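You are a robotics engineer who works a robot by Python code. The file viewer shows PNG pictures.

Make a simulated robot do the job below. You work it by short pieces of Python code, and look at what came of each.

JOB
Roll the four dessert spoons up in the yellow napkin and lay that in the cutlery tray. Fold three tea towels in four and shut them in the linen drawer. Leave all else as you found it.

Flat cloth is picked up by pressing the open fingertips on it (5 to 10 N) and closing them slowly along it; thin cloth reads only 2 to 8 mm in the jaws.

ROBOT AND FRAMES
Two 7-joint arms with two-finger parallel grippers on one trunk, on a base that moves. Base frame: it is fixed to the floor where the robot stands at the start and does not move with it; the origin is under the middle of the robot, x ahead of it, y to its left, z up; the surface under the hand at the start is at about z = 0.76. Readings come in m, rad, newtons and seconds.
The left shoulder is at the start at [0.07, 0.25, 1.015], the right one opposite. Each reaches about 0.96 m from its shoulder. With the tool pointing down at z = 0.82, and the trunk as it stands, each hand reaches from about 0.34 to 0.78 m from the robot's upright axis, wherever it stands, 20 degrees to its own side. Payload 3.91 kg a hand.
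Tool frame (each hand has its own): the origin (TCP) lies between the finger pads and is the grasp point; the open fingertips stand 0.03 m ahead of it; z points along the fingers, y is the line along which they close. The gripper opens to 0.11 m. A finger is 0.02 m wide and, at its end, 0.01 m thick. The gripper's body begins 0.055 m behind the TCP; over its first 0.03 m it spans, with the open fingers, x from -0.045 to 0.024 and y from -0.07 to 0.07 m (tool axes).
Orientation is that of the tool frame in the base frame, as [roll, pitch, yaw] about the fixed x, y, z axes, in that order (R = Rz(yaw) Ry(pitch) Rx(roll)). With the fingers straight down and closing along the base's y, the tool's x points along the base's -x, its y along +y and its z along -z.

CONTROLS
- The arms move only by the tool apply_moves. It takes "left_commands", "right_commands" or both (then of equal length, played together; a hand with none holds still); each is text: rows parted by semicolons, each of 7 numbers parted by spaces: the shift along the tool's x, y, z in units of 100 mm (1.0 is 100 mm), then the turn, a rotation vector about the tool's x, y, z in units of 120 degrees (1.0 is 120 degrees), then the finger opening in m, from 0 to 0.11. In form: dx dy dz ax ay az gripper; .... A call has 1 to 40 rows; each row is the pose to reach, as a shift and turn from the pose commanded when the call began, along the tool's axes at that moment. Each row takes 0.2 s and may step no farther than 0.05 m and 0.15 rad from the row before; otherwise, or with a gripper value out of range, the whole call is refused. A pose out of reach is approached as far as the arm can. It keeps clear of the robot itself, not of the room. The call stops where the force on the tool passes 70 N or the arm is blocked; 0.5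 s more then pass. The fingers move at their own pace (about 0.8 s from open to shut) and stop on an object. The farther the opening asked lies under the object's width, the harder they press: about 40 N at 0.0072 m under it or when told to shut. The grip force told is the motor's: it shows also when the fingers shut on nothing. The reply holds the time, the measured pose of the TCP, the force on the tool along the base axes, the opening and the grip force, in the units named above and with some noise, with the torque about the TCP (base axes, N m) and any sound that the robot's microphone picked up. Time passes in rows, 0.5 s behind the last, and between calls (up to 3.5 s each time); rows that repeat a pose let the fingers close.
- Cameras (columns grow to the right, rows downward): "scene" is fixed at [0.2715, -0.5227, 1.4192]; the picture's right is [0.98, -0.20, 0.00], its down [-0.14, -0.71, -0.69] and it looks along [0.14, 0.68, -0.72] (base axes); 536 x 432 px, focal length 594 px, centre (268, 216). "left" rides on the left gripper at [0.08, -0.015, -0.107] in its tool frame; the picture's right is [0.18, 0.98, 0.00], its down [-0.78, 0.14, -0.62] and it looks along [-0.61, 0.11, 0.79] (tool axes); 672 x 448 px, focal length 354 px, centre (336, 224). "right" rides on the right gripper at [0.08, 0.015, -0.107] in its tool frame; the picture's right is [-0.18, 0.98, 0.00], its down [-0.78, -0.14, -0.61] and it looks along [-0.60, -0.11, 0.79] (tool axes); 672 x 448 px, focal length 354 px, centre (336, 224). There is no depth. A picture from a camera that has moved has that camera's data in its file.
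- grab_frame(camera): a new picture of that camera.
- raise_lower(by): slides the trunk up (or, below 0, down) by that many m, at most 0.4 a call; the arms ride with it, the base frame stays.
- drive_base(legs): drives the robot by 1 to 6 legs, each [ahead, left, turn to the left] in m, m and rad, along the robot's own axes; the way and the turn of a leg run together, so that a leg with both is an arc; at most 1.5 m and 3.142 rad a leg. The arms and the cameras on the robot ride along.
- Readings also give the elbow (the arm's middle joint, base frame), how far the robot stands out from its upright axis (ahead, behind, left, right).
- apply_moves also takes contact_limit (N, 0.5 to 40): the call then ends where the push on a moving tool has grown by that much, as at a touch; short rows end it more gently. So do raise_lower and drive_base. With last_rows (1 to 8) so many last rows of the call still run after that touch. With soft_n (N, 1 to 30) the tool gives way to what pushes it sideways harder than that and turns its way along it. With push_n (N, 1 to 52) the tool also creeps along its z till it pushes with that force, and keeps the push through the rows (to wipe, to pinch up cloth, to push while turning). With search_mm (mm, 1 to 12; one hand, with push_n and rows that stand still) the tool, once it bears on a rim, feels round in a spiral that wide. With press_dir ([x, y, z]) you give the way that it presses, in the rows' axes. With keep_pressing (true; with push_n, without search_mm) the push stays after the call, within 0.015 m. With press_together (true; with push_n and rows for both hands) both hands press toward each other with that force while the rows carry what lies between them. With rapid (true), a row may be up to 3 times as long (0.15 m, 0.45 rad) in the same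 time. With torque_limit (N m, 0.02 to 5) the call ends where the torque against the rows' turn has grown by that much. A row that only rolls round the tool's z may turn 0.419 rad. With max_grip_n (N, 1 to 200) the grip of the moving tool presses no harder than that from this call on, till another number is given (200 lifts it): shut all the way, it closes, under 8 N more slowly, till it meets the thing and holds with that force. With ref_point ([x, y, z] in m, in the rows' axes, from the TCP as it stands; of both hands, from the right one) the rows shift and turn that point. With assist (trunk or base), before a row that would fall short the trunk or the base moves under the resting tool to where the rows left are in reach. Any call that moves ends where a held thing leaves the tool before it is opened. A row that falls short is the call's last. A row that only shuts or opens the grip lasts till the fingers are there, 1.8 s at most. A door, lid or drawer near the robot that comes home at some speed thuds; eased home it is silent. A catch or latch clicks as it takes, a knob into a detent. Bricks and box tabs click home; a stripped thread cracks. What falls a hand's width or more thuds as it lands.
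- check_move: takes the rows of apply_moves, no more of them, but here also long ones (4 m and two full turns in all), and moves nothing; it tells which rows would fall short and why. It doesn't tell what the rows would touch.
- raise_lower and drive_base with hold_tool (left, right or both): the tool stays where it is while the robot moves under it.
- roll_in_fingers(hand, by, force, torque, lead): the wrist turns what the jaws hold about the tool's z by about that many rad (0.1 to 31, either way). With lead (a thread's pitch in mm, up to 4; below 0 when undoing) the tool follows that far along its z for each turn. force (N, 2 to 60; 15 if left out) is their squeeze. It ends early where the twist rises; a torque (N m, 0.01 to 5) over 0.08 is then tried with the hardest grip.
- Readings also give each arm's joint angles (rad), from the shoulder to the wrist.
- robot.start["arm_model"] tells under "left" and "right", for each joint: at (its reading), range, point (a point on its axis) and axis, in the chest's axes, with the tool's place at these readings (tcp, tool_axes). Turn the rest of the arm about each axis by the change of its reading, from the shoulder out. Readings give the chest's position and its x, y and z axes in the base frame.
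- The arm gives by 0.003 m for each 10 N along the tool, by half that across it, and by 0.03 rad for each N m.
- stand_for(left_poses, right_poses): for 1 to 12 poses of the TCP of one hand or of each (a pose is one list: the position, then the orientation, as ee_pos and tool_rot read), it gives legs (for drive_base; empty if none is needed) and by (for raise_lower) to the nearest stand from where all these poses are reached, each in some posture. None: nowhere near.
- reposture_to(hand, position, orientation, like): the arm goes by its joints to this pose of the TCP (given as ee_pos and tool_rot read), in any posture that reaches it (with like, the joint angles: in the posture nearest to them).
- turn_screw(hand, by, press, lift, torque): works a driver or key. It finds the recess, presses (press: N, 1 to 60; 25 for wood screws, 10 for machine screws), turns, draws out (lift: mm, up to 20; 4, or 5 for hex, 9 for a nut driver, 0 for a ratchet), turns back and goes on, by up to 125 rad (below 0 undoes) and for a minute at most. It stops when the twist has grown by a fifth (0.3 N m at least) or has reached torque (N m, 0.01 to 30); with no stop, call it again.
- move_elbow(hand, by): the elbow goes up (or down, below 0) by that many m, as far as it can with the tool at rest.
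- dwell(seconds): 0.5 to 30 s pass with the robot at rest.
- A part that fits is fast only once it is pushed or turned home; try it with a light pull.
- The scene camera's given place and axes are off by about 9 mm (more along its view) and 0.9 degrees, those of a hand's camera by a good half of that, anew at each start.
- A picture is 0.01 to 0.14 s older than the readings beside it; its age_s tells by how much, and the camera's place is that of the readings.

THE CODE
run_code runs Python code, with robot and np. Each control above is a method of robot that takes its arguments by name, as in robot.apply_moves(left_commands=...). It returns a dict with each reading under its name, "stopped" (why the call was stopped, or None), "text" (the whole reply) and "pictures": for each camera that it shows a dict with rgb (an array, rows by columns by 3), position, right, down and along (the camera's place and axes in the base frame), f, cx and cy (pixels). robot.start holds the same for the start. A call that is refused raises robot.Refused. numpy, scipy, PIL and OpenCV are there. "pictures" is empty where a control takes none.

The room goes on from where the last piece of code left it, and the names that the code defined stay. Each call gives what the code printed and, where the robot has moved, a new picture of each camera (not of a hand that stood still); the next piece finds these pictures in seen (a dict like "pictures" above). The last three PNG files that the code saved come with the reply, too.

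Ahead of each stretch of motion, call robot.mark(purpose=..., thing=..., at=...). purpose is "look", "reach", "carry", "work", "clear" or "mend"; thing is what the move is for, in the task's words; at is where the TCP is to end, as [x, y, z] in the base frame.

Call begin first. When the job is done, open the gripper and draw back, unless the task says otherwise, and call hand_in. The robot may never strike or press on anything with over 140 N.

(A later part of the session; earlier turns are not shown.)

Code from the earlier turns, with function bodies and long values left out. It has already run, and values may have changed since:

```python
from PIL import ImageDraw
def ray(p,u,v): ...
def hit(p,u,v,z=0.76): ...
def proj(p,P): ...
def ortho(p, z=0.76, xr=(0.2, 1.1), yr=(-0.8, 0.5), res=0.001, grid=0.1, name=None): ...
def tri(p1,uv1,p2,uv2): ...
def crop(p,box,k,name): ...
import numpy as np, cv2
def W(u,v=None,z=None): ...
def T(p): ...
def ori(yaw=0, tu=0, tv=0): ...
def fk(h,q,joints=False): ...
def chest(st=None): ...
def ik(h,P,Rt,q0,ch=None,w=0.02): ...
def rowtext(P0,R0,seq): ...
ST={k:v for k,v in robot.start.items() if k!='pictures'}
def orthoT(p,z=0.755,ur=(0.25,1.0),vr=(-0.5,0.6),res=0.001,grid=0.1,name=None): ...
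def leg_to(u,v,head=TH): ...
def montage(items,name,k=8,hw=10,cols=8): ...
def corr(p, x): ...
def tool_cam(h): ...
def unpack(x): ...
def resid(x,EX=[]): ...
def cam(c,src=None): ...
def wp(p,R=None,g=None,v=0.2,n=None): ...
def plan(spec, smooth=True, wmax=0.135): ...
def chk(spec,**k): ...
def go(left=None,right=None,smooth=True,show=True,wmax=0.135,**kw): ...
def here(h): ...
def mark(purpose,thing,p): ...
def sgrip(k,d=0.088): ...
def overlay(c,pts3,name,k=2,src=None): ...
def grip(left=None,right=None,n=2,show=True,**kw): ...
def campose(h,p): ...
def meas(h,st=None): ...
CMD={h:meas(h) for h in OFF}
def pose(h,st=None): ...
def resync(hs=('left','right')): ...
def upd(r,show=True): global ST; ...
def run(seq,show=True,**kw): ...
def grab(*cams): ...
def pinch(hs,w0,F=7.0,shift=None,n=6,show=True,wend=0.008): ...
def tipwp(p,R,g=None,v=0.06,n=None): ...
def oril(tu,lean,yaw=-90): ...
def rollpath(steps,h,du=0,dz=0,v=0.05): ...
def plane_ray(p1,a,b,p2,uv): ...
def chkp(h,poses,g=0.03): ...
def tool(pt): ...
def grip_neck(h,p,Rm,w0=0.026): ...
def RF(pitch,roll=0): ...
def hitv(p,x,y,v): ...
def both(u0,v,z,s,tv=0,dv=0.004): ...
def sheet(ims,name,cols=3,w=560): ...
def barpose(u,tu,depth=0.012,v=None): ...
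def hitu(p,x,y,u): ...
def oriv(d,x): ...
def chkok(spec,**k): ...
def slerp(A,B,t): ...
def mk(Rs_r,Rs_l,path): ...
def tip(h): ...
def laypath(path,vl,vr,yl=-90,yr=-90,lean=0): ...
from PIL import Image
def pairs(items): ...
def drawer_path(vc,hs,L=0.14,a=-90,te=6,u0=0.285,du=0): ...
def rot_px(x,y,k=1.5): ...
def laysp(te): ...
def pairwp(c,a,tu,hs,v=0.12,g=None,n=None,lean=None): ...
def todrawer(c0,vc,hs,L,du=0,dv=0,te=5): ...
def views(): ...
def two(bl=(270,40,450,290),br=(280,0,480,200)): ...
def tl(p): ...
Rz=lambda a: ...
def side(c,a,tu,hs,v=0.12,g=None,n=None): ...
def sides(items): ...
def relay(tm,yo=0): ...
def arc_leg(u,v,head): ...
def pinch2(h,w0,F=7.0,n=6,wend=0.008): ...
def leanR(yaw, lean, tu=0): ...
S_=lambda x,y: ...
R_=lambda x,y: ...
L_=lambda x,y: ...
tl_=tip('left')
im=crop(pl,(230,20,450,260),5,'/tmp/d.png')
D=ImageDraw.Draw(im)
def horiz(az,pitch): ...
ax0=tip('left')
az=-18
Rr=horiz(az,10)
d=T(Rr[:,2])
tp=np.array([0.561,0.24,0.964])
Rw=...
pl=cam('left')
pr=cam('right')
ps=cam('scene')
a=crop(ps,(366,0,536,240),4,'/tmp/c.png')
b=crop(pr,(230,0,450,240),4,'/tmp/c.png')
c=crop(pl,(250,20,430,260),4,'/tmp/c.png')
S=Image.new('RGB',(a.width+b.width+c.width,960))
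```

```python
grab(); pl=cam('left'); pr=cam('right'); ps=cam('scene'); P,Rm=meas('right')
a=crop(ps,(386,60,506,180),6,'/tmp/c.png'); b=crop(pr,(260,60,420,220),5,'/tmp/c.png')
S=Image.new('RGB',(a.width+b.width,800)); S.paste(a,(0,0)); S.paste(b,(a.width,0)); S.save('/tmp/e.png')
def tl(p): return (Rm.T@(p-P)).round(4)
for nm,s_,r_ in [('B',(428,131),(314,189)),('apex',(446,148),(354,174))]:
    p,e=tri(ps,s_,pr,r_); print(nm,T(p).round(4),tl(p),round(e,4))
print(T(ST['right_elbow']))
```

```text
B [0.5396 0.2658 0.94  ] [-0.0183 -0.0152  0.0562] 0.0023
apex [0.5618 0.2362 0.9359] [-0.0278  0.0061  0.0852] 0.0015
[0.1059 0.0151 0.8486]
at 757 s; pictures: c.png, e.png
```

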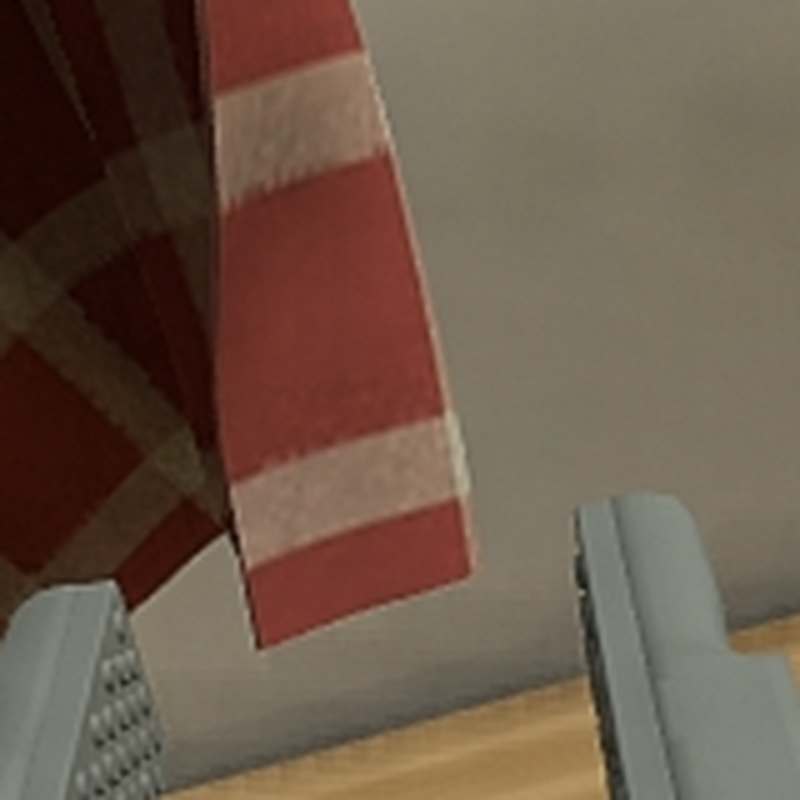

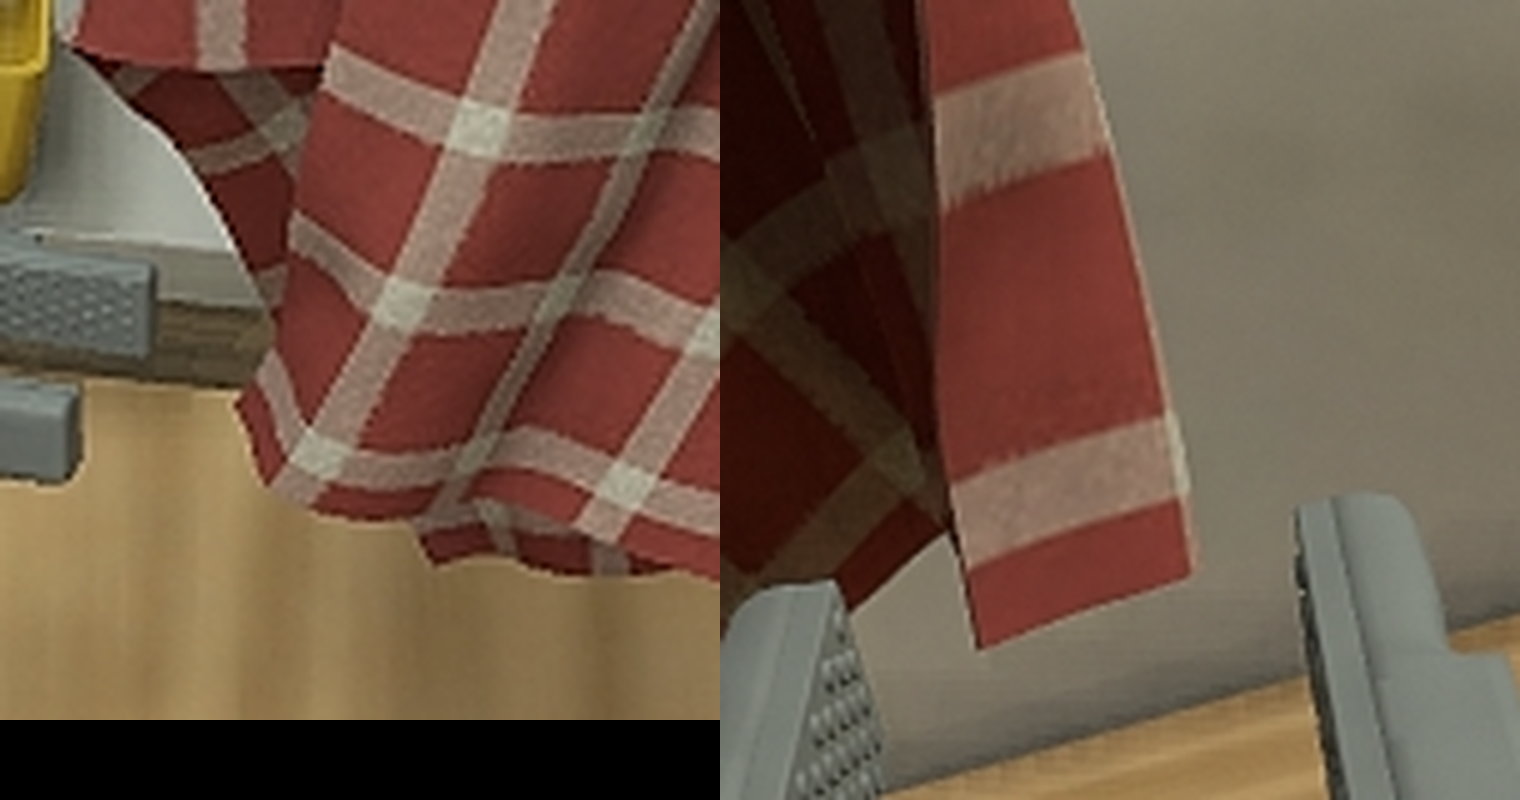

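```python
pB,e=tri(ps,(425.2,127.2),pr,(311.8,190)); qB=tl(pB); print(T(pB),qB,e)
pA_,e=tri(ps,(386+275/6,60+490/6),pr,(260+(1192-720)/5,60+573/5)); qA=tl(pA_); print(T(pA_),qA,e)
sh=np.array([qB[0]+0.016,(qB[1]+qA[1])/2,qB[2]+0.028-0.03]); print(sh)
Pc,Rc=CMD['right']; Pn=Pc+Rc@sh; Pm=Pc+Rc@np.array([sh[0],sh[1],0.015])
mark('reach','red tea towel',T(Pn))
r=go(right=[wp(T(Pm),Rc,0.042,0.07),wp(T(Pn),Rc,0.042,0.07)],smooth=False)
```

```text
[0.5349 0.2684 0.9425] [-0.0149 -0.0163  0.0516] 0.0001452629971292031
[0.5434 0.2405 0.9414] [-0.019   0.0076  0.0677] 0.00036764608774673496
[ 0.0011 -0.0043  0.0496]
R uvz [0.5258 0.2585 0.9589] zdir [ 0.94 -0.31  0.18] yaw -18 w 0.0416 gf 0.0 F [-0.1 -0.  -0.4] q [ 0.3   0.01 -0.94  1.64 -1.43 -1.25 -1.76]
at 759 s; pictures: scene, right
```

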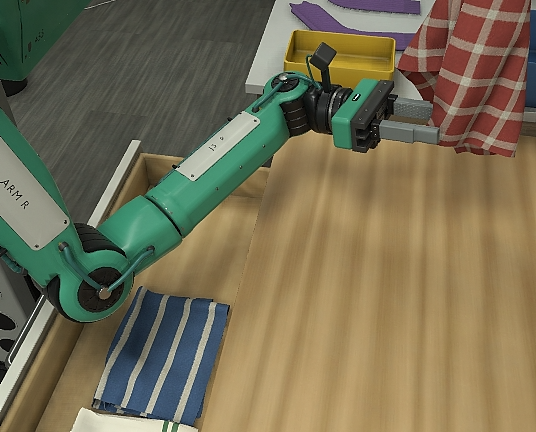

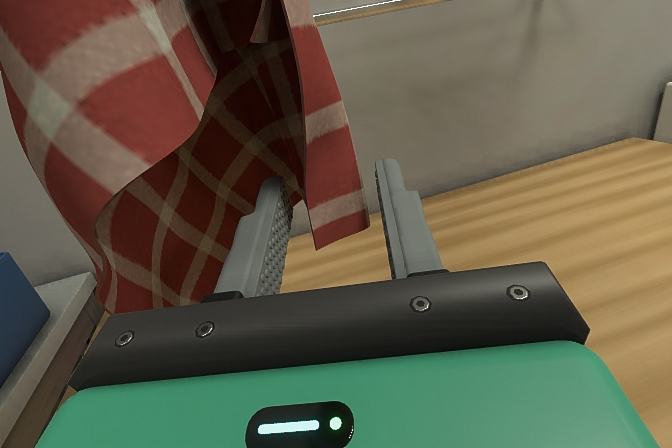

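```python
Lw=[tipwp([0.56,0.29,1.28],leanR(5,12,3),v=0.18),tipwp([0.575,0.32,1.26],leanR(-30,6,3),v=0.18),tipwp([0.59,0.35,1.21],leanR(-60,0,3),v=0.18),tipwp([0.61,0.375,1.14],ori(-80,5,-4),v=0.18),tipwp([0.625,0.385,1.06],ori(-90,6,-8),v=0.15)]
Rw=[tipwp([0.56,0.22,0.98],horiz(18,5),v=0.18),tipwp([0.575,0.17,1.005],horiz(55,-8),v=0.18),tipwp([0.59,0.12,1.035],Rz(-10)@ori(-90,0,60),v=0.18),tipwp([0.61,0.08,1.06],ori(-92,4,34),v=0.18),tipwp([0.625,0.063,1.08],ori(-90,6,10),v=0.15)]
for l,rr in zip(Lw,Rw): print(np.linalg.norm((l['p']+0.03*T(l['R'][:,2]))-(rr['p']+0.03*T(rr['R'][:,2]))).round(3),end=' ')
mark('work','red tea towel',Rw[-1]['p'])
r=go(right=[wp(here('right'),None,0.0,n=5)],show=False); print(ST['right_grip_width'],ST['right_finger_force'])
if ST['right_grip_width']>0.001 and chkok(dict(left=Lw,right=Rw)): r=go(left=Lw,right=Rw,max_grip_n=30)
print(T(ST['right_elbow']))
```

```text
0.308 0.296 0.289 0.306 0.323 0.0019 21.0
24 rows: every row is in reach
L uvz [0.6222 0.3887 1.0904] zdir [ 0.1  -0.14 -0.99] yaw -90 w 0.0021 gf 24.1 F [-0.  -0.5 -0.3] q [ 1.83  0.53 -1.86  1.47  1.81 -1.27 -0.68]
R uvz [0.6221 0.0583 1.1093] zdir [ 0.11  0.17 -0.98] yaw -89 w 0.0019 gf 39.8 F [-0.  -0.2  0.1] q [ 2.06  0.57 -2.19  1.49 -1.05  1.1  -0.87]
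[ 0.3146 -0.1966  1.3879]
at 771 s; pictures: scene, right, left
```

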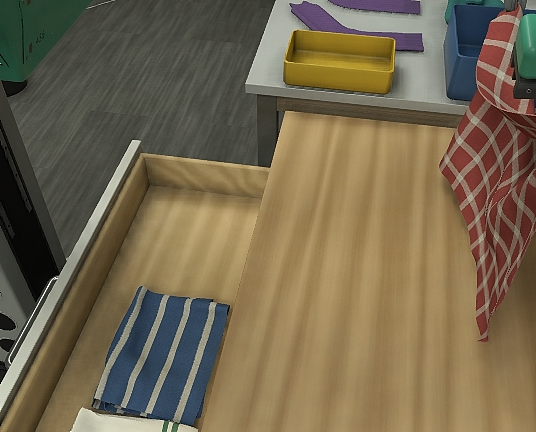

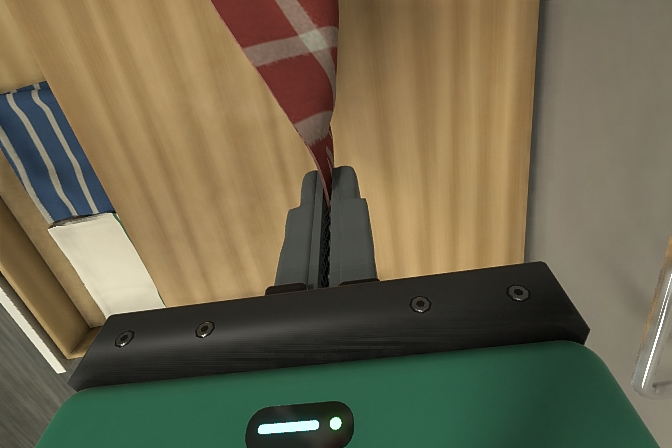

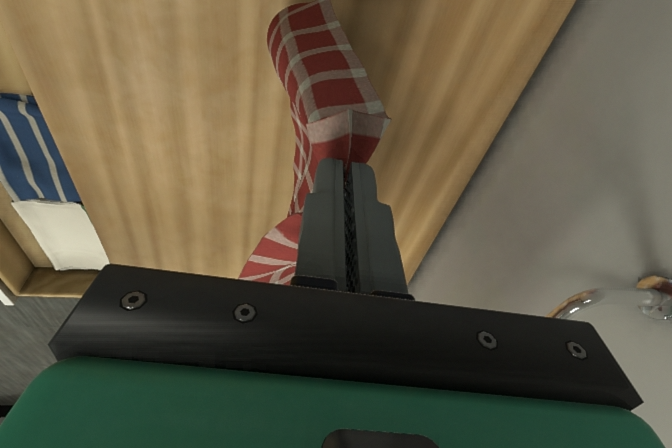

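```python
mark('work','red tea towel',[0.622,0.03,1.11])
r=go(right=[tipwp([0.625,0.005,1.08],ori(-90,6,10),v=0.03)],smooth=False,contact_limit=1.8,show=False)
print(r['stopped'], tip('left'),tip('right'),T(ST['left_ft_force']),T(ST['right_ft_force']))
grab(); pl=cam('left'); pr=cam('right'); ps=cam('scene')
a=crop(ps,(406,0,536,360),3,'/tmp/c.png'); c=crop(pl,(200,0,450,300),3,'/tmp/c.png')
S=Image.new('RGB',(a.width+c.width,1080)); S.paste(a,(0,0)); S.paste(c,(a.width,0)); S.save('/tmp/f.png')
```

```text
stopped in row 9 (right hand): the force on the tool changed by as much as was asked; the commanded pose now lies on the row's line, as far along as the tool got [0.6273 0.3845 1.0592] [0.6243 0.0235 1.0788] [-0.1748 -1.4661 -0.1   ] [ 0.5104  1.7057 -0.6   ]
at 774 s; pictures: scene, right, c.png, f.png
```

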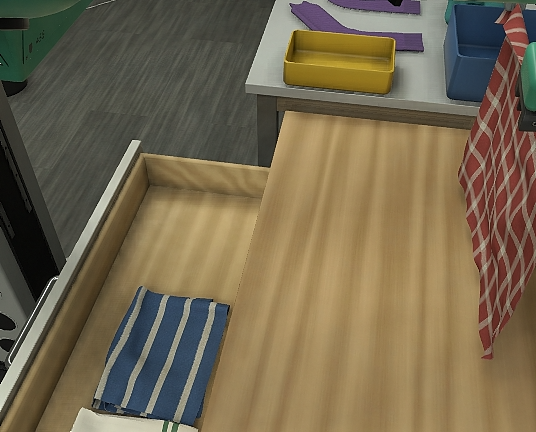

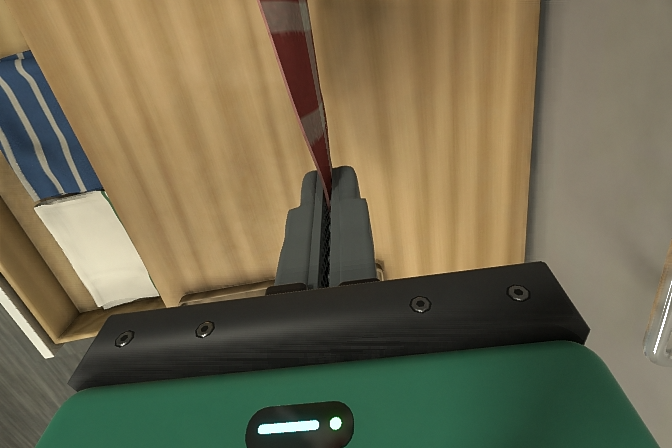

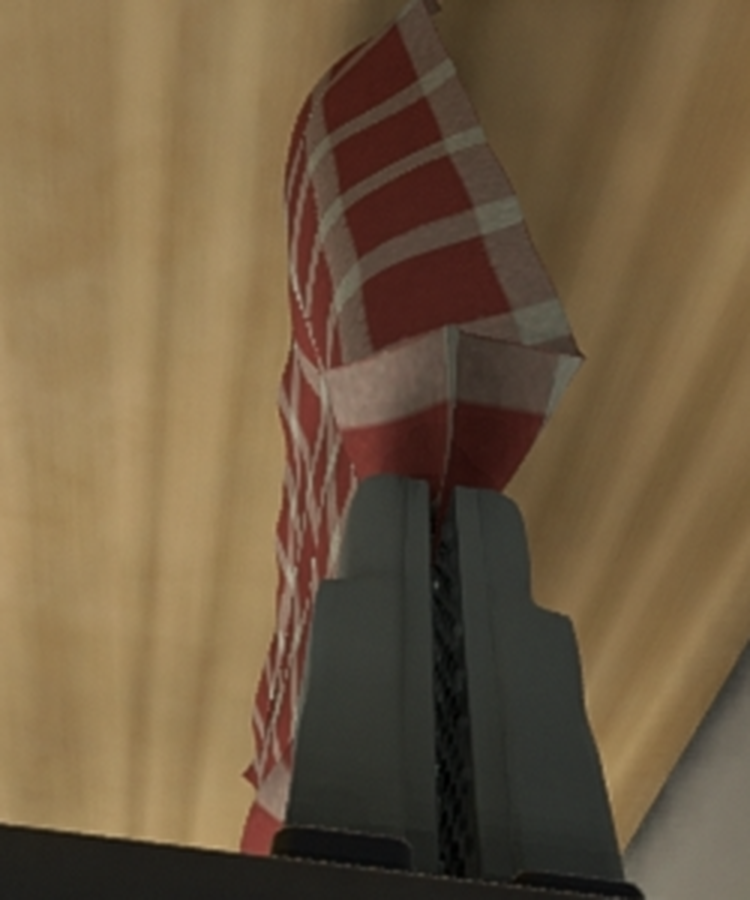

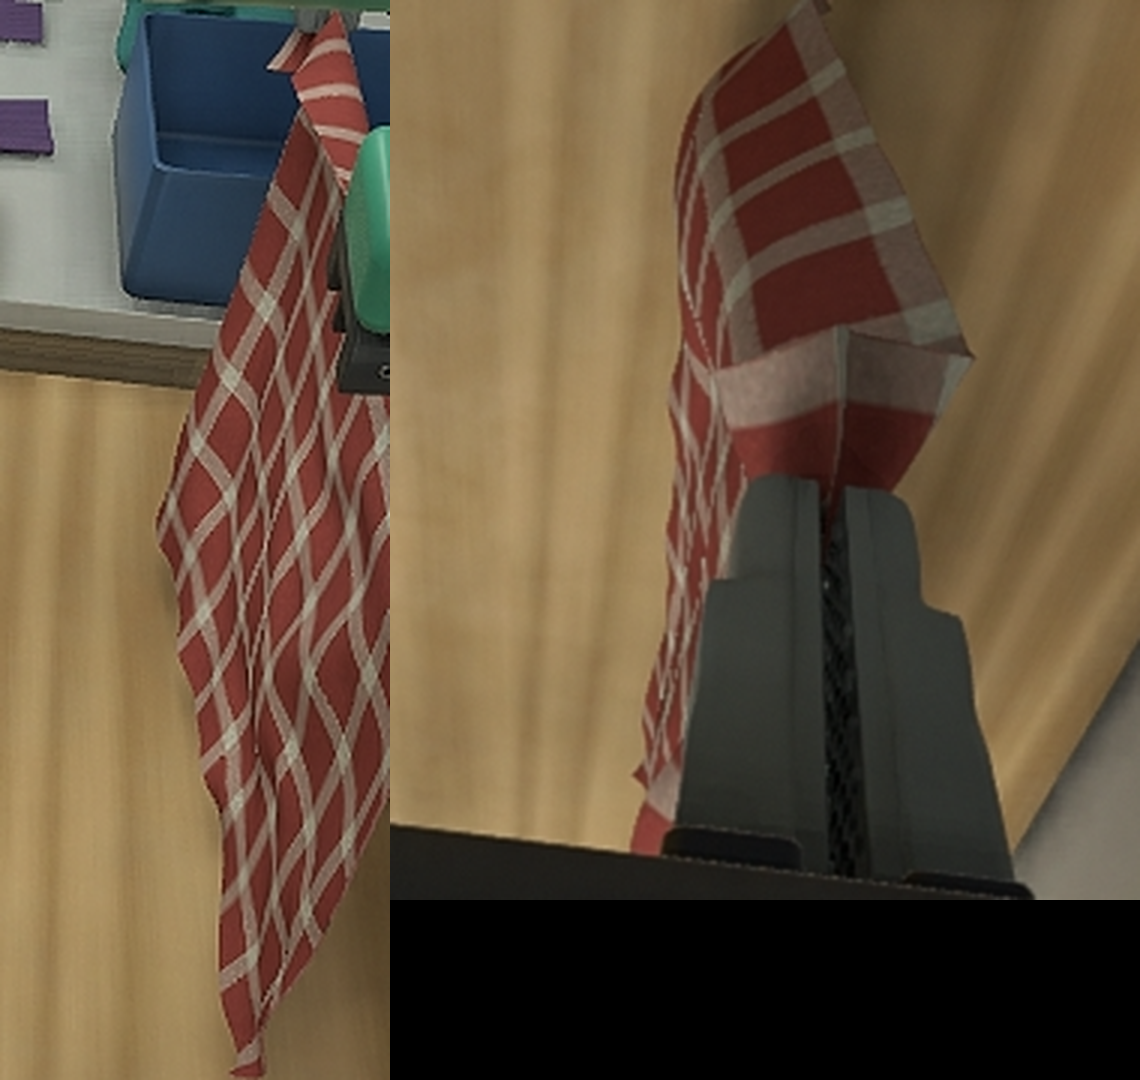

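```python
print(hitu(ps,488,358,0.612) if 'hitu' in globals() else '')
vl,vr=0.402,0.0445
pathL=[(0.665,1.03,7,.12,8),(0.65,1.003,9,.12,7),(0.56,0.932,16,.16,5),(0.437,0.81,28,.16,2),(0.402,0.772,32,.07,0)]
off=[(0,0.02),(0,0.02),(-0.008,0.014),(-0.019,0.004),(-0.022,0)]
Lw=[tipwp([u,vl,z],ori(-90,tu,-ll),v=s) for u,z,tu,s,ll in pathL]
Rw=[tipwp([u+o[0],vr,z+o[1]],ori(-90,tu,ll),v=s) for (u,z,tu,s,ll),o in zip(pathL,off)]
mark('work','red tea towel',[0.386,vl,0.8])
if chkok(dict(left=Lw,right=Rw)): r=go(left=Lw,right=Rw)
```

```text
[ 0.612  -0.0231  0.8665]
21 rows: right hand would fall short: row 21 (row 21: joint 5 at its end (1 is at the shoulder); short by 0.009 m and 0.017 rad; another posture of the arm reaches the last pose; with assist the robot looks for a place from which the rows are in reach)
at 774 s; pictures: scene
```

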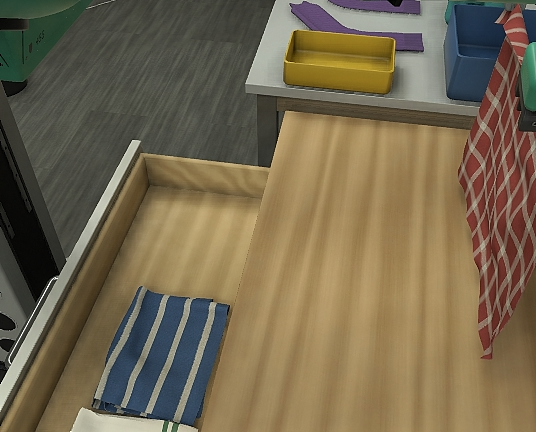

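```python
print(hitv(ps,488,358,0.005))
pathL=[(0.655,1.01,7,.12,8),(0.64,0.985,9,.12,7),(0.555,0.922,14,.16,5),(0.437,0.81,22,.16,2),(0.402,0.772,25,.07,0)]
Lw=[tipwp([u,vl,z],ori(-90,tu*1.2,-ll),v=s) for u,z,tu,s,ll in pathL]
Rw=[tipwp([u+o[0],vr,z+o[1]],ori(-90,tu,ll+4),v=s) for (u,z,tu,s,ll),o in zip(pathL,off)]
if chkok(dict(left=Lw,right=Rw)): r=go(left=Lw,right=Rw)
```

```text
[0.6251 0.005  0.8238]
20 rows: every row is in reach
L uvz [0.3875 0.4042 0.7983] zdir [ 0.5  -0.01 -0.87] yaw -90 w 0.0021 gf 23.4 F [-0.4 -1.2  0.1] q [ 1.35  0.62 -2.21  2.14  0.39 -1.23  0.42]
R uvz [0.3687 0.0392 0.8008] zdir [ 0.42  0.06 -0.9 ] yaw -89 w 0.0019 gf 40.0 F [-0.2  1.4 -0.3] q [ 1.29  0.89 -2.12  2.21 -2.74  1.07  0.19]
at 779 s; pictures: scene, right, left
```

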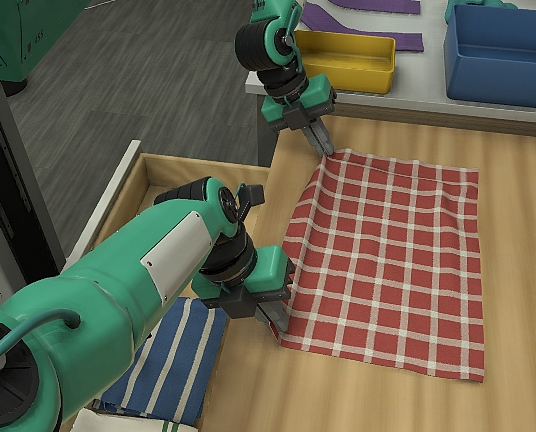

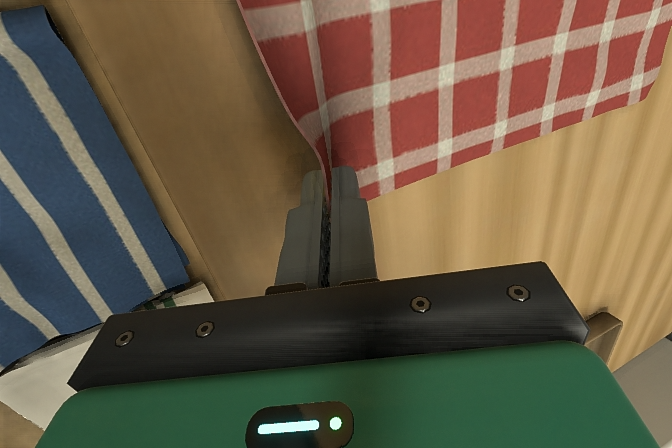

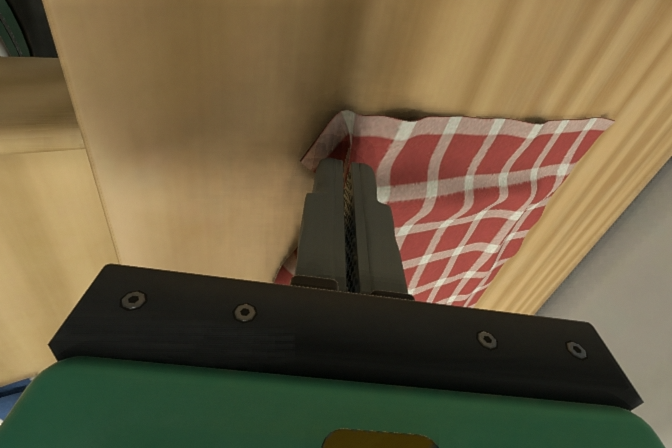

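```python
mark('clear','red tea towel',[0.36,0.23,0.9])
Lw=[tipwp([0.40,vl,0.773],ori(-90,29),0.010,0.05,2),tipwp([0.382,vl+0.002,0.779],ori(-90,24),0.024,0.07,2),tipwp([0.355,vl+0.003,0.797],ori(-90,12),0.028,0.1),tipwp([0.355,0.33,0.865],ori(-48,3),0.045,0.2),tipwp([0.36,0.23,0.885],ori(0),0.054,0.2)]
Rw=[tipwp([0.379,vr,0.773],ori(-90,23,4),0.010,0.05,2),tipwp([0.368,vr,0.779],ori(-90,17,4),0.024,0.05,2),tipwp([0.35,vr,0.797],ori(-90,8,3),0.028,0.1),tipwp([0.48,0.11,0.865],ori(-133,2),0.045,0.2),tipwp([0.62,0.225,0.885],ori(-180),0.054,0.2)]
if chkok(dict(left=Lw,right=Rw)): r=go(left=Lw,right=Rw,max_grip_n=200)
grab(); pl=cam('left'); pr=cam('right'); ps=cam('scene')
ims=[orthoT(p,z=0.762,ur=(0.30,0.70),vr=(-0.03,0.48),res=0.0008,grid=0.05) for p in (pl,pr,ps)]
sheet(ims,'/tmp/s.png',cols=3,w=638)
```

```text
19 rows: every row is in reach
L uvz [0.3615 0.2303 0.9142] zdir [-0.  0. -1.] yaw 0 w 0.0548 gf 0.0 F [ 0.4 -0.   1. ] q [ 1.38  0.28 -1.74  1.96  1.31 -1.45  1.72]
R uvz [0.6195 0.2254 0.9135] zdir [-0. -0. -1.] yaw -180 w 0.0538 gf 0.2 F [ 0.2  0.7 -0.3] q [ 1.46  0.22 -1.75  1.18 -1.6   1.35  0.97]
at 784 s; pictures: scene, right, left, s.png
```

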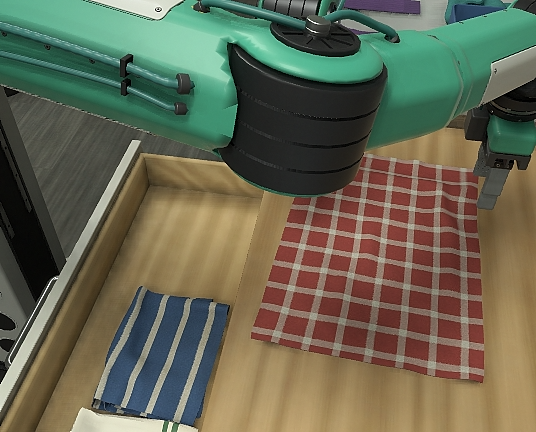

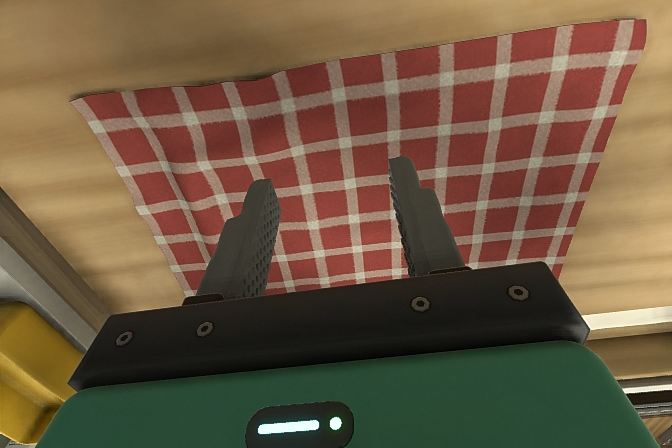

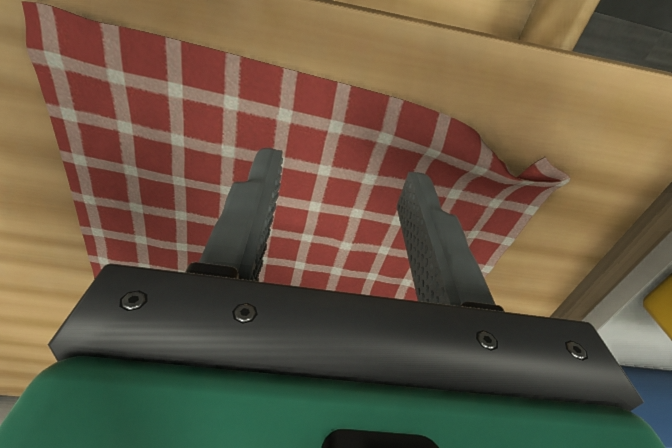

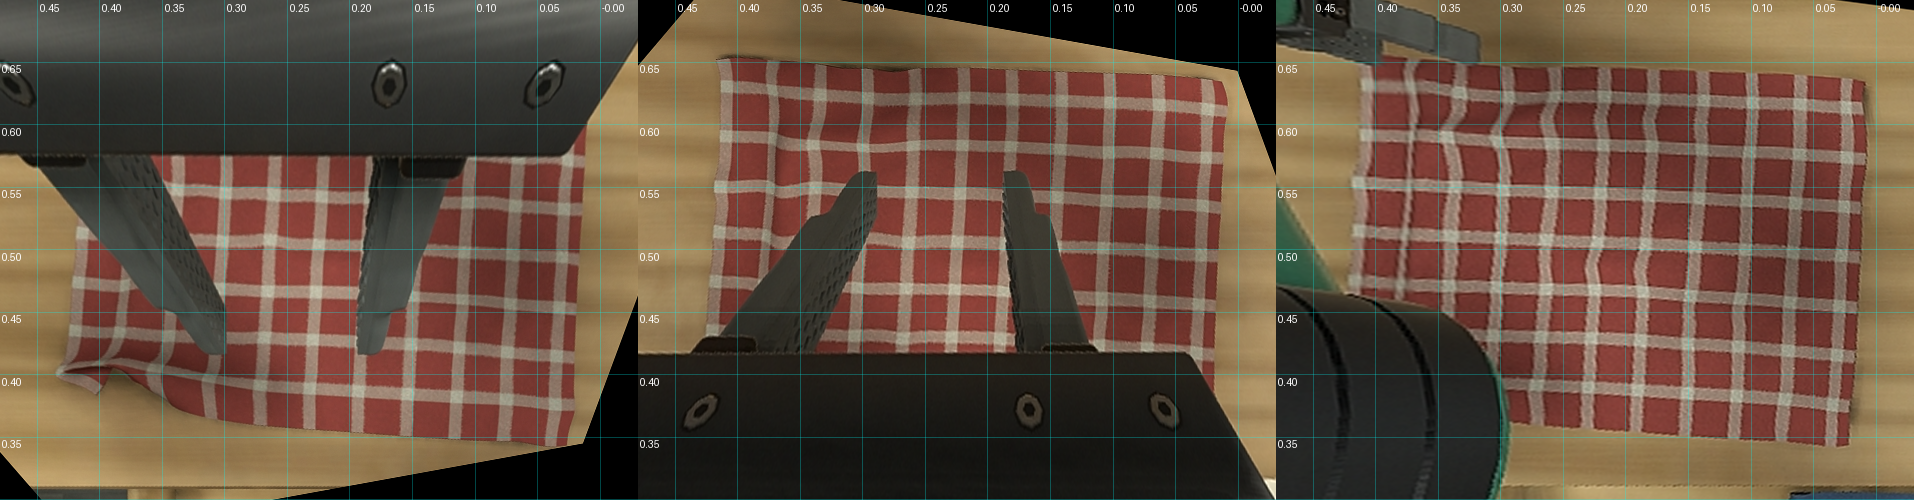

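```python
LEAN=0; a0=-2.4; cR=(0.501,0.2205); hsr=0.127
mark('reach','red tea towel',[0.374,0.226,0.79])
sp=pairs([((cR[0],cR[1],0.79),a0,0,hsr,0.14,0.054),((cR[0],cR[1],0.7645),a0,0,hsr,0.05,0.054)])
lift=lambda h:pairs([((cR[0],cR[1],0.80),a0,0,h,0.08),((0.495,0.255,0.90),-1,0,h,0.15),((0.49,0.31,0.965),0,0,h,0.15)])
if chkok(dict(left=sp['left']+lift(hsr)['left'],right=sp['right']+lift(hsr)['right'])):
    r=go(**sp,show=False); mark('work','red tea towel',[0.374,0.226,0.79])
    r=pinch(['left','right'],0.054,F=7,n=6)
    if 0.001<ST['left_grip_width']<0.005 and 0.001<ST['right_grip_width']<0.005:
        hsr=min(np.linalg.norm((here('left')-here('right'))[:2])/2,0.1275); print(hsr)
        r=go(**lift(hsr),max_grip_n=30)
```

```text
17 rows: every row is in reach
L uvz [0.3748 0.2252 0.7912] zdir [ 0. -0. -1.] yaw -2 w 0.0022 gf 39.8 F [ 0.1  1.2 10.3] q [ 1.22  0.24 -1.86  1.75  1.14 -1.29  1.59]
R uvz [0.628  0.2126 0.7916] zdir [ 0. -0. -1.] yaw 178 w 0.0028 gf 35.7 F [-1.7 -0.   5.1] q [ 1.3   0.14 -1.82  0.97 -1.65  1.18  0.91]
0.12674441605243722
L uvz [0.3631 0.309  0.9955] zdir [ 0.  0. -1.] yaw -0 w 0.0022 gf 39.9 F [ 0.2  1.1 -1. ] q [ 1.5   0.5  -1.64  2.14  1.46 -1.52  1.64]
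R uvz [0.6188 0.3112 0.9939] zdir [-0.  0. -1.] yaw 180 w 0.0028 gf 35.4 F [-0.   0.3  0.8] q [ 1.56  0.04 -1.69  1.07 -1.52  1.46  1.02]
at 792 s; pictures: scene, right, left
```

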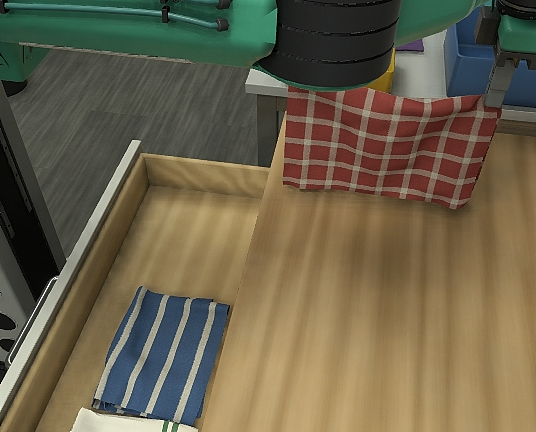

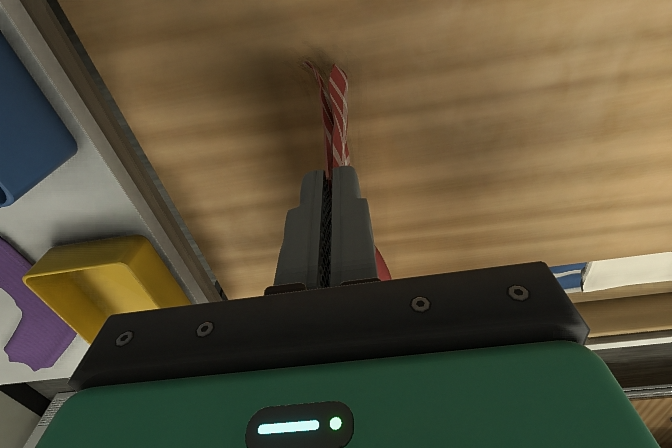

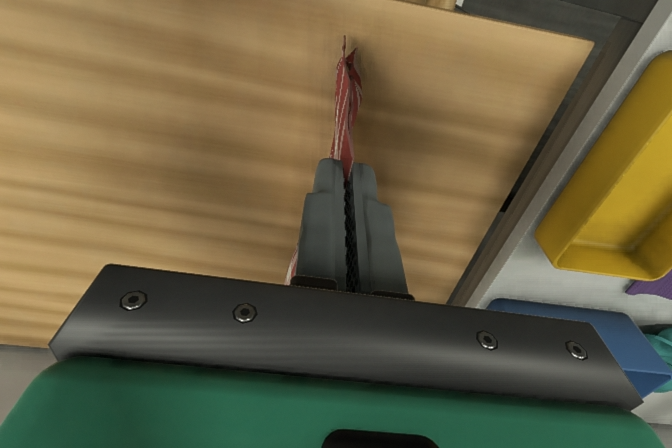

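```python
def nf(u,v,z,tv,hs,s=0.12,g=None,n=None): return tipwp([u-hs,v,z],ori(0,0,tv),g,s,n),tipwp([u+hs,v,z],ori(-180,0,tv),g,s,n)
def nfs(items):
    z=[nf(*it) for it in items]; return dict(left=[a for a,b in z],right=[b for a,b in z])
h3=hsr-0.0003; uc=0.492
sp=nfs([(uc,0.35,0.94,6,h3,0.12),(uc,0.27,0.903,14,h3,0.14),(uc,0.19,0.805,25,h3,0.15),(uc,0.163,0.772,29,h3,0.07)])
mark('work','red tea towel',[uc-h3,0.15,0.80])
if chkok(sp):
    r=go(**sp,show=False); print(tip('left'),tip('right'))
    mark('clear','red tea towel',[0.49,0.335,0.89])
    sp=nfs([(uc,0.161,0.773,28,h3,0.05,0.010,2),(uc,0.15,0.779,23,h3,0.05,0.024,2),(uc,0.13,0.795,10,h3,0.08,0.026)])
    sp['left']+=[tipwp([0.405,0.26,0.85],ori(-45,0,2),0.04,0.2),tipwp([0.492,0.34,0.865],ori(-90),0.05,0.2)]
    sp['right']+=[tipwp([0.57,0.115,0.85],ori(-225,0,2),0.04,0.2),tipwp([0.492,0.14,0.865],ori(-270),0.05,0.2)]
    if chkok(sp): r=go(**sp,max_grip_n=200)
grab(); pl=cam('left'); pr=cam('right'); ps=cam('scene')
sheet([orthoT(p,z=0.764,ur=(0.31,0.68),vr=(0.08,0.40),res=0.0005,grid=0.05) for p in (pl,pr,ps)],'/tmp/s.png',cols=3,w=640)
```

```text
15 rows: every row is in reach
[0.3673 0.1633 0.7717] [0.6185 0.1632 0.77  ]
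18 rows: every row is in reach
L uvz [0.4929 0.3398 0.895 ] zdir [-0.    0.01 -1.  ] yaw -90 w 0.0504 gf 0.1 F [-0.6  0.3  0.7] q [ 1.49  0.48 -1.87  1.73  1.44 -1.26 -0.28]
R uvz [0.4914 0.1398 0.8951] zdir [ 0.  0. -1.] yaw 90 w 0.0506 gf 0.0 F [ 0.5 -0.5  0.1] q [ 1.4   0.56 -1.74  1.76 -1.77  1.34  2.8 ]
at 800 s; pictures: scene, right, left, s.png
```

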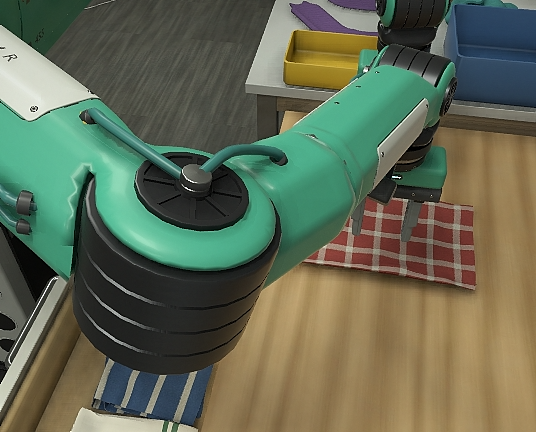

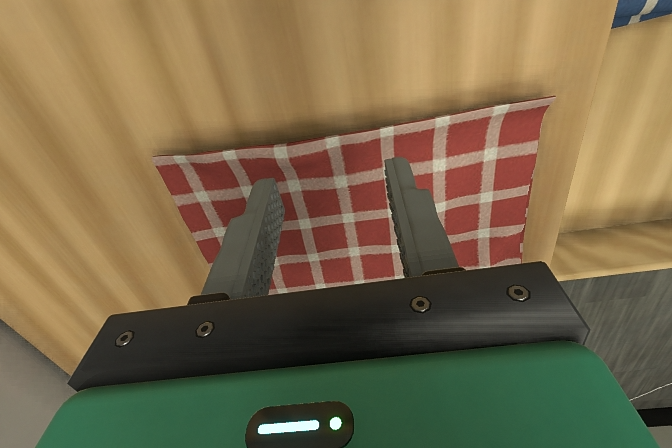

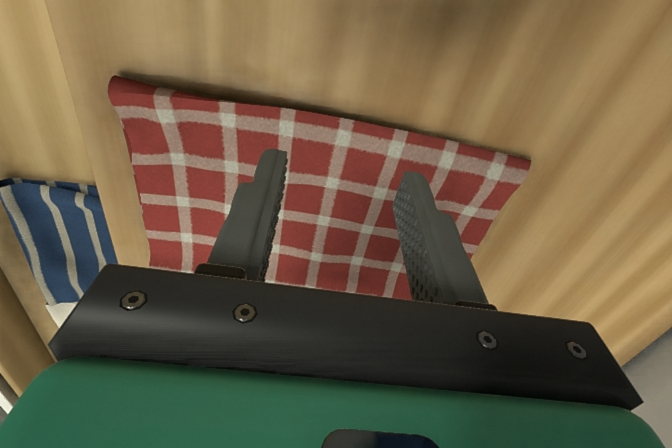

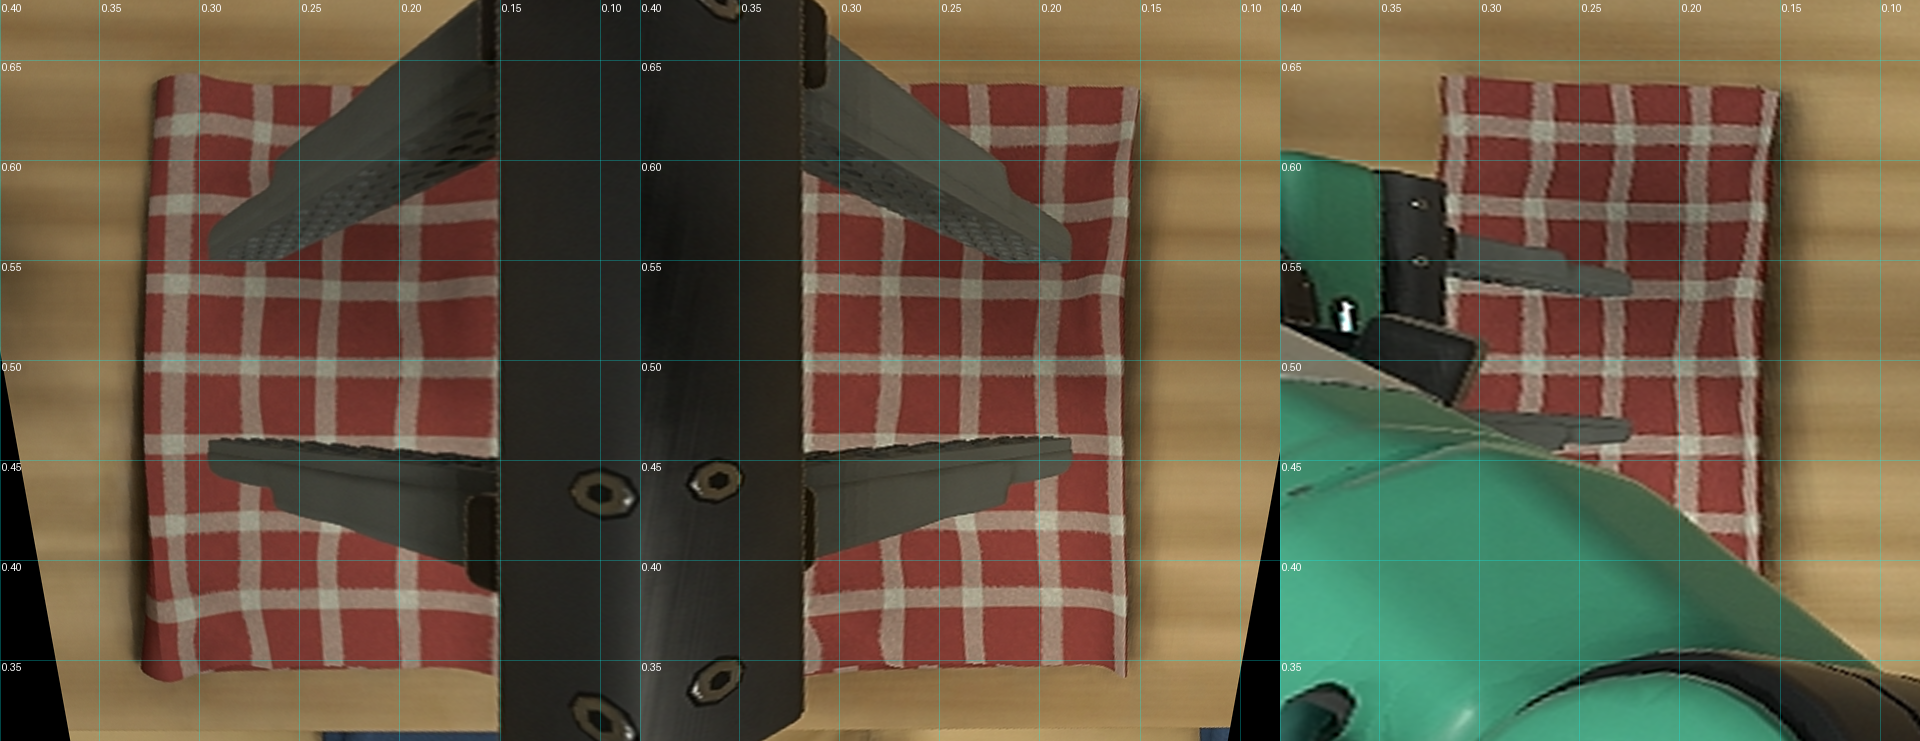

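```python
a=crop(pl,(95,60,215,170),7,'/tmp/c.png'); b=crop(pl,(450,120,560,220),7,'/tmp/c.png'); 
S=Image.new('RGB',(a.width+b.width,770)); S.paste(a,(0,0)); S.paste(b,(a.width,0)); S.save('/tmp/g.png'); crop(ps,(400,185,490,300),7,'/tmp/c.png')
```

```text
at 800 s; pictures: g.png, c.png
```

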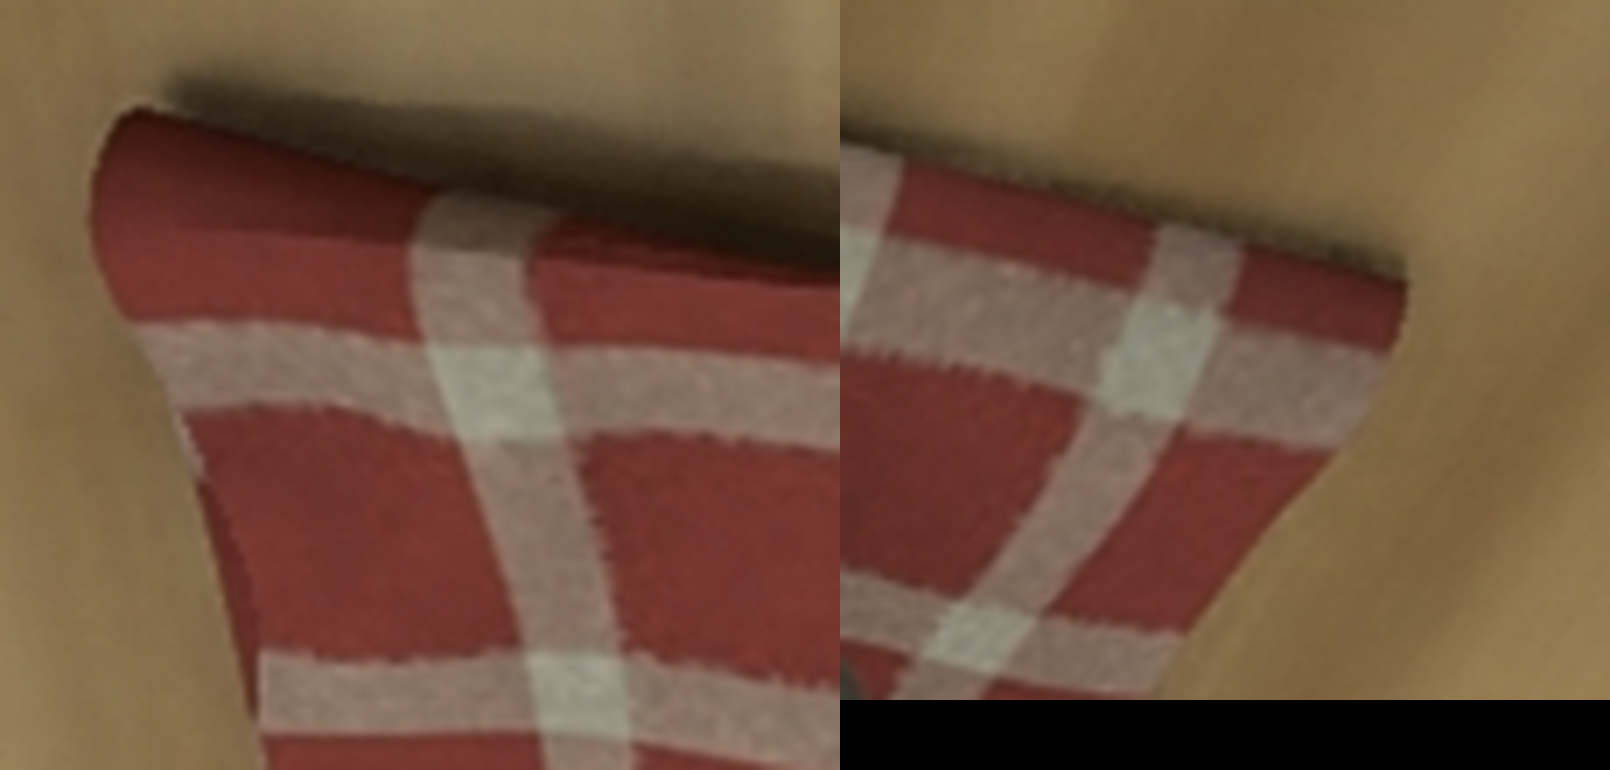

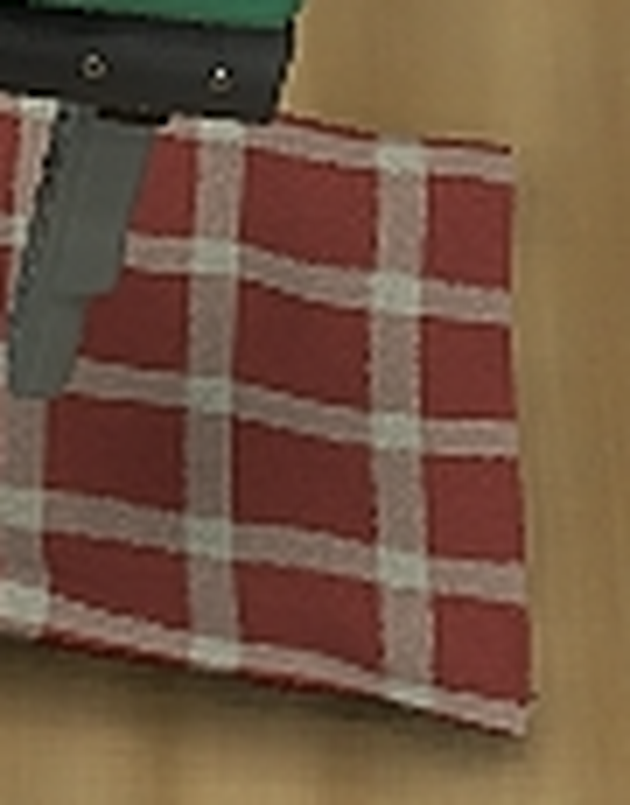

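```python
h3=0.128; uc=0.4925; vf=0.1605
mark('mend','red tea towel',[uc-h3,vf,0.79])
Lw=[tipwp([0.41,0.27,0.85],ori(-45),0.046,0.2),tipwp([uc-h3,vf+0.002,0.80],ori(0),0.046,0.18),tipwp([uc-h3,vf+0.002,0.768],ori(0),0.046,0.06)]
Rw=[tipwp([0.565,0.12,0.85],ori(-225),0.046,0.2),tipwp([uc+h3,vf-0.002,0.80],ori(-180),0.046,0.18),tipwp([uc+h3,vf-0.002,0.768],ori(-180),0.046,0.06)]
if chkok(dict(left=Lw,right=Rw)):
    r=go(left=Lw,right=Rw,show=False)
    r=pinch(['left','right'],0.046,F=7,n=6)
```

```text
15 rows: every row is in reach
L uvz [0.3647 0.1629 0.7921] zdir [-0. -0. -1.] yaw -0 w 0.0075 gf 4.1 F [-1.3 -2.   5.6] q [ 1.2   0.09 -1.84  1.65  1.16 -1.31  1.67]
R uvz [0.6216 0.159  0.7929] zdir [-0.  0. -1.] yaw -180 w 0.0025 gf 32.9 F [ 0.  -0.3  8.9] q [ 1.29  0.28 -1.78  1.09 -1.69  1.19  0.86]
at 812 s; pictures: scene, right, left
```

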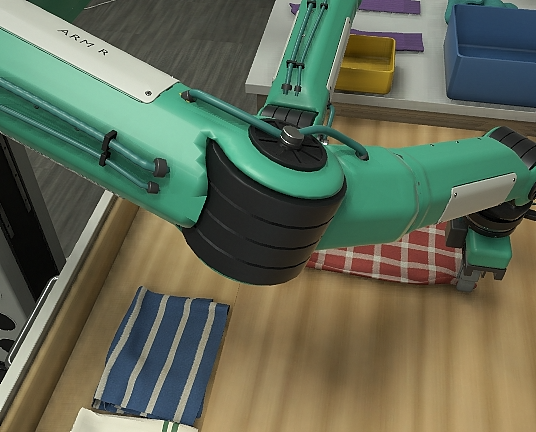

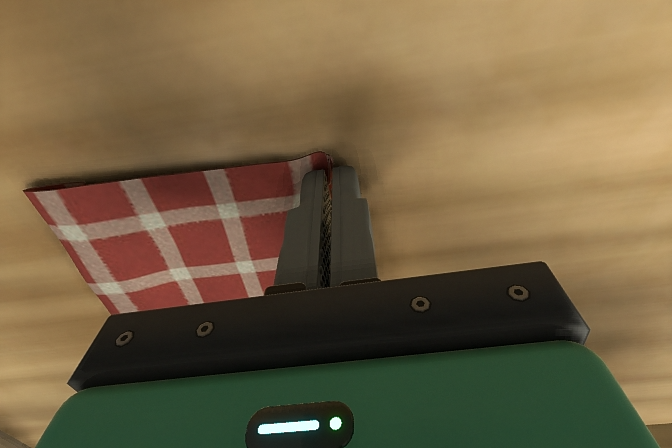

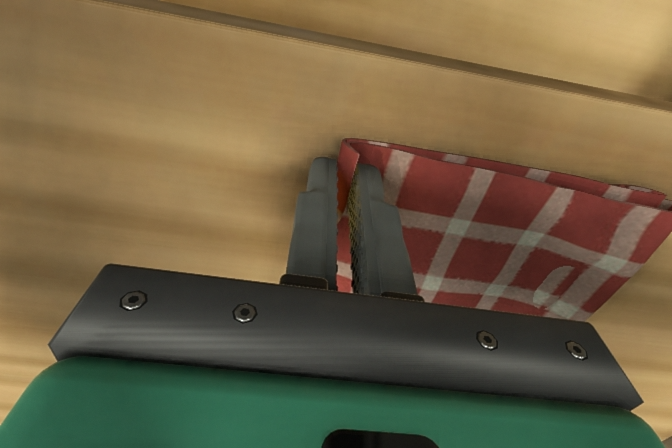

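```python
h3=0.128
sp=nfs([(uc,vf,0.7625,0,h3,0.05,0.0,2),(uc,0.175,0.81,0,h3,0.1,0.0),(uc,0.26,0.92,3,h3,0.17),(uc,0.365,0.975,6,h3,0.15)])
mark('mend','red tea towel',[uc-h3,0.36,1.0])
if chkok(sp): r=go(**sp,max_grip_n=30)
```

```text
14 rows: every row is in reach
L uvz [0.3637 0.3622 1.0045] zdir [-0.01  0.1  -0.99] yaw 0 w 0.0022 gf 40.1 F [-0.1  0.6  0.1] q [ 1.55  0.59 -1.67  2.18  1.5  -1.6   1.61]
R uvz [0.6181 0.3634 1.0003] zdir [-0.   0.1 -1. ] yaw 180 w 0.0025 gf 32.9 F [ 0.2 -0.2 -0.1] q [ 1.53 -0.04 -1.62  0.98 -1.52  1.42  1.02]
at 816 s; pictures: scene, right, left
```

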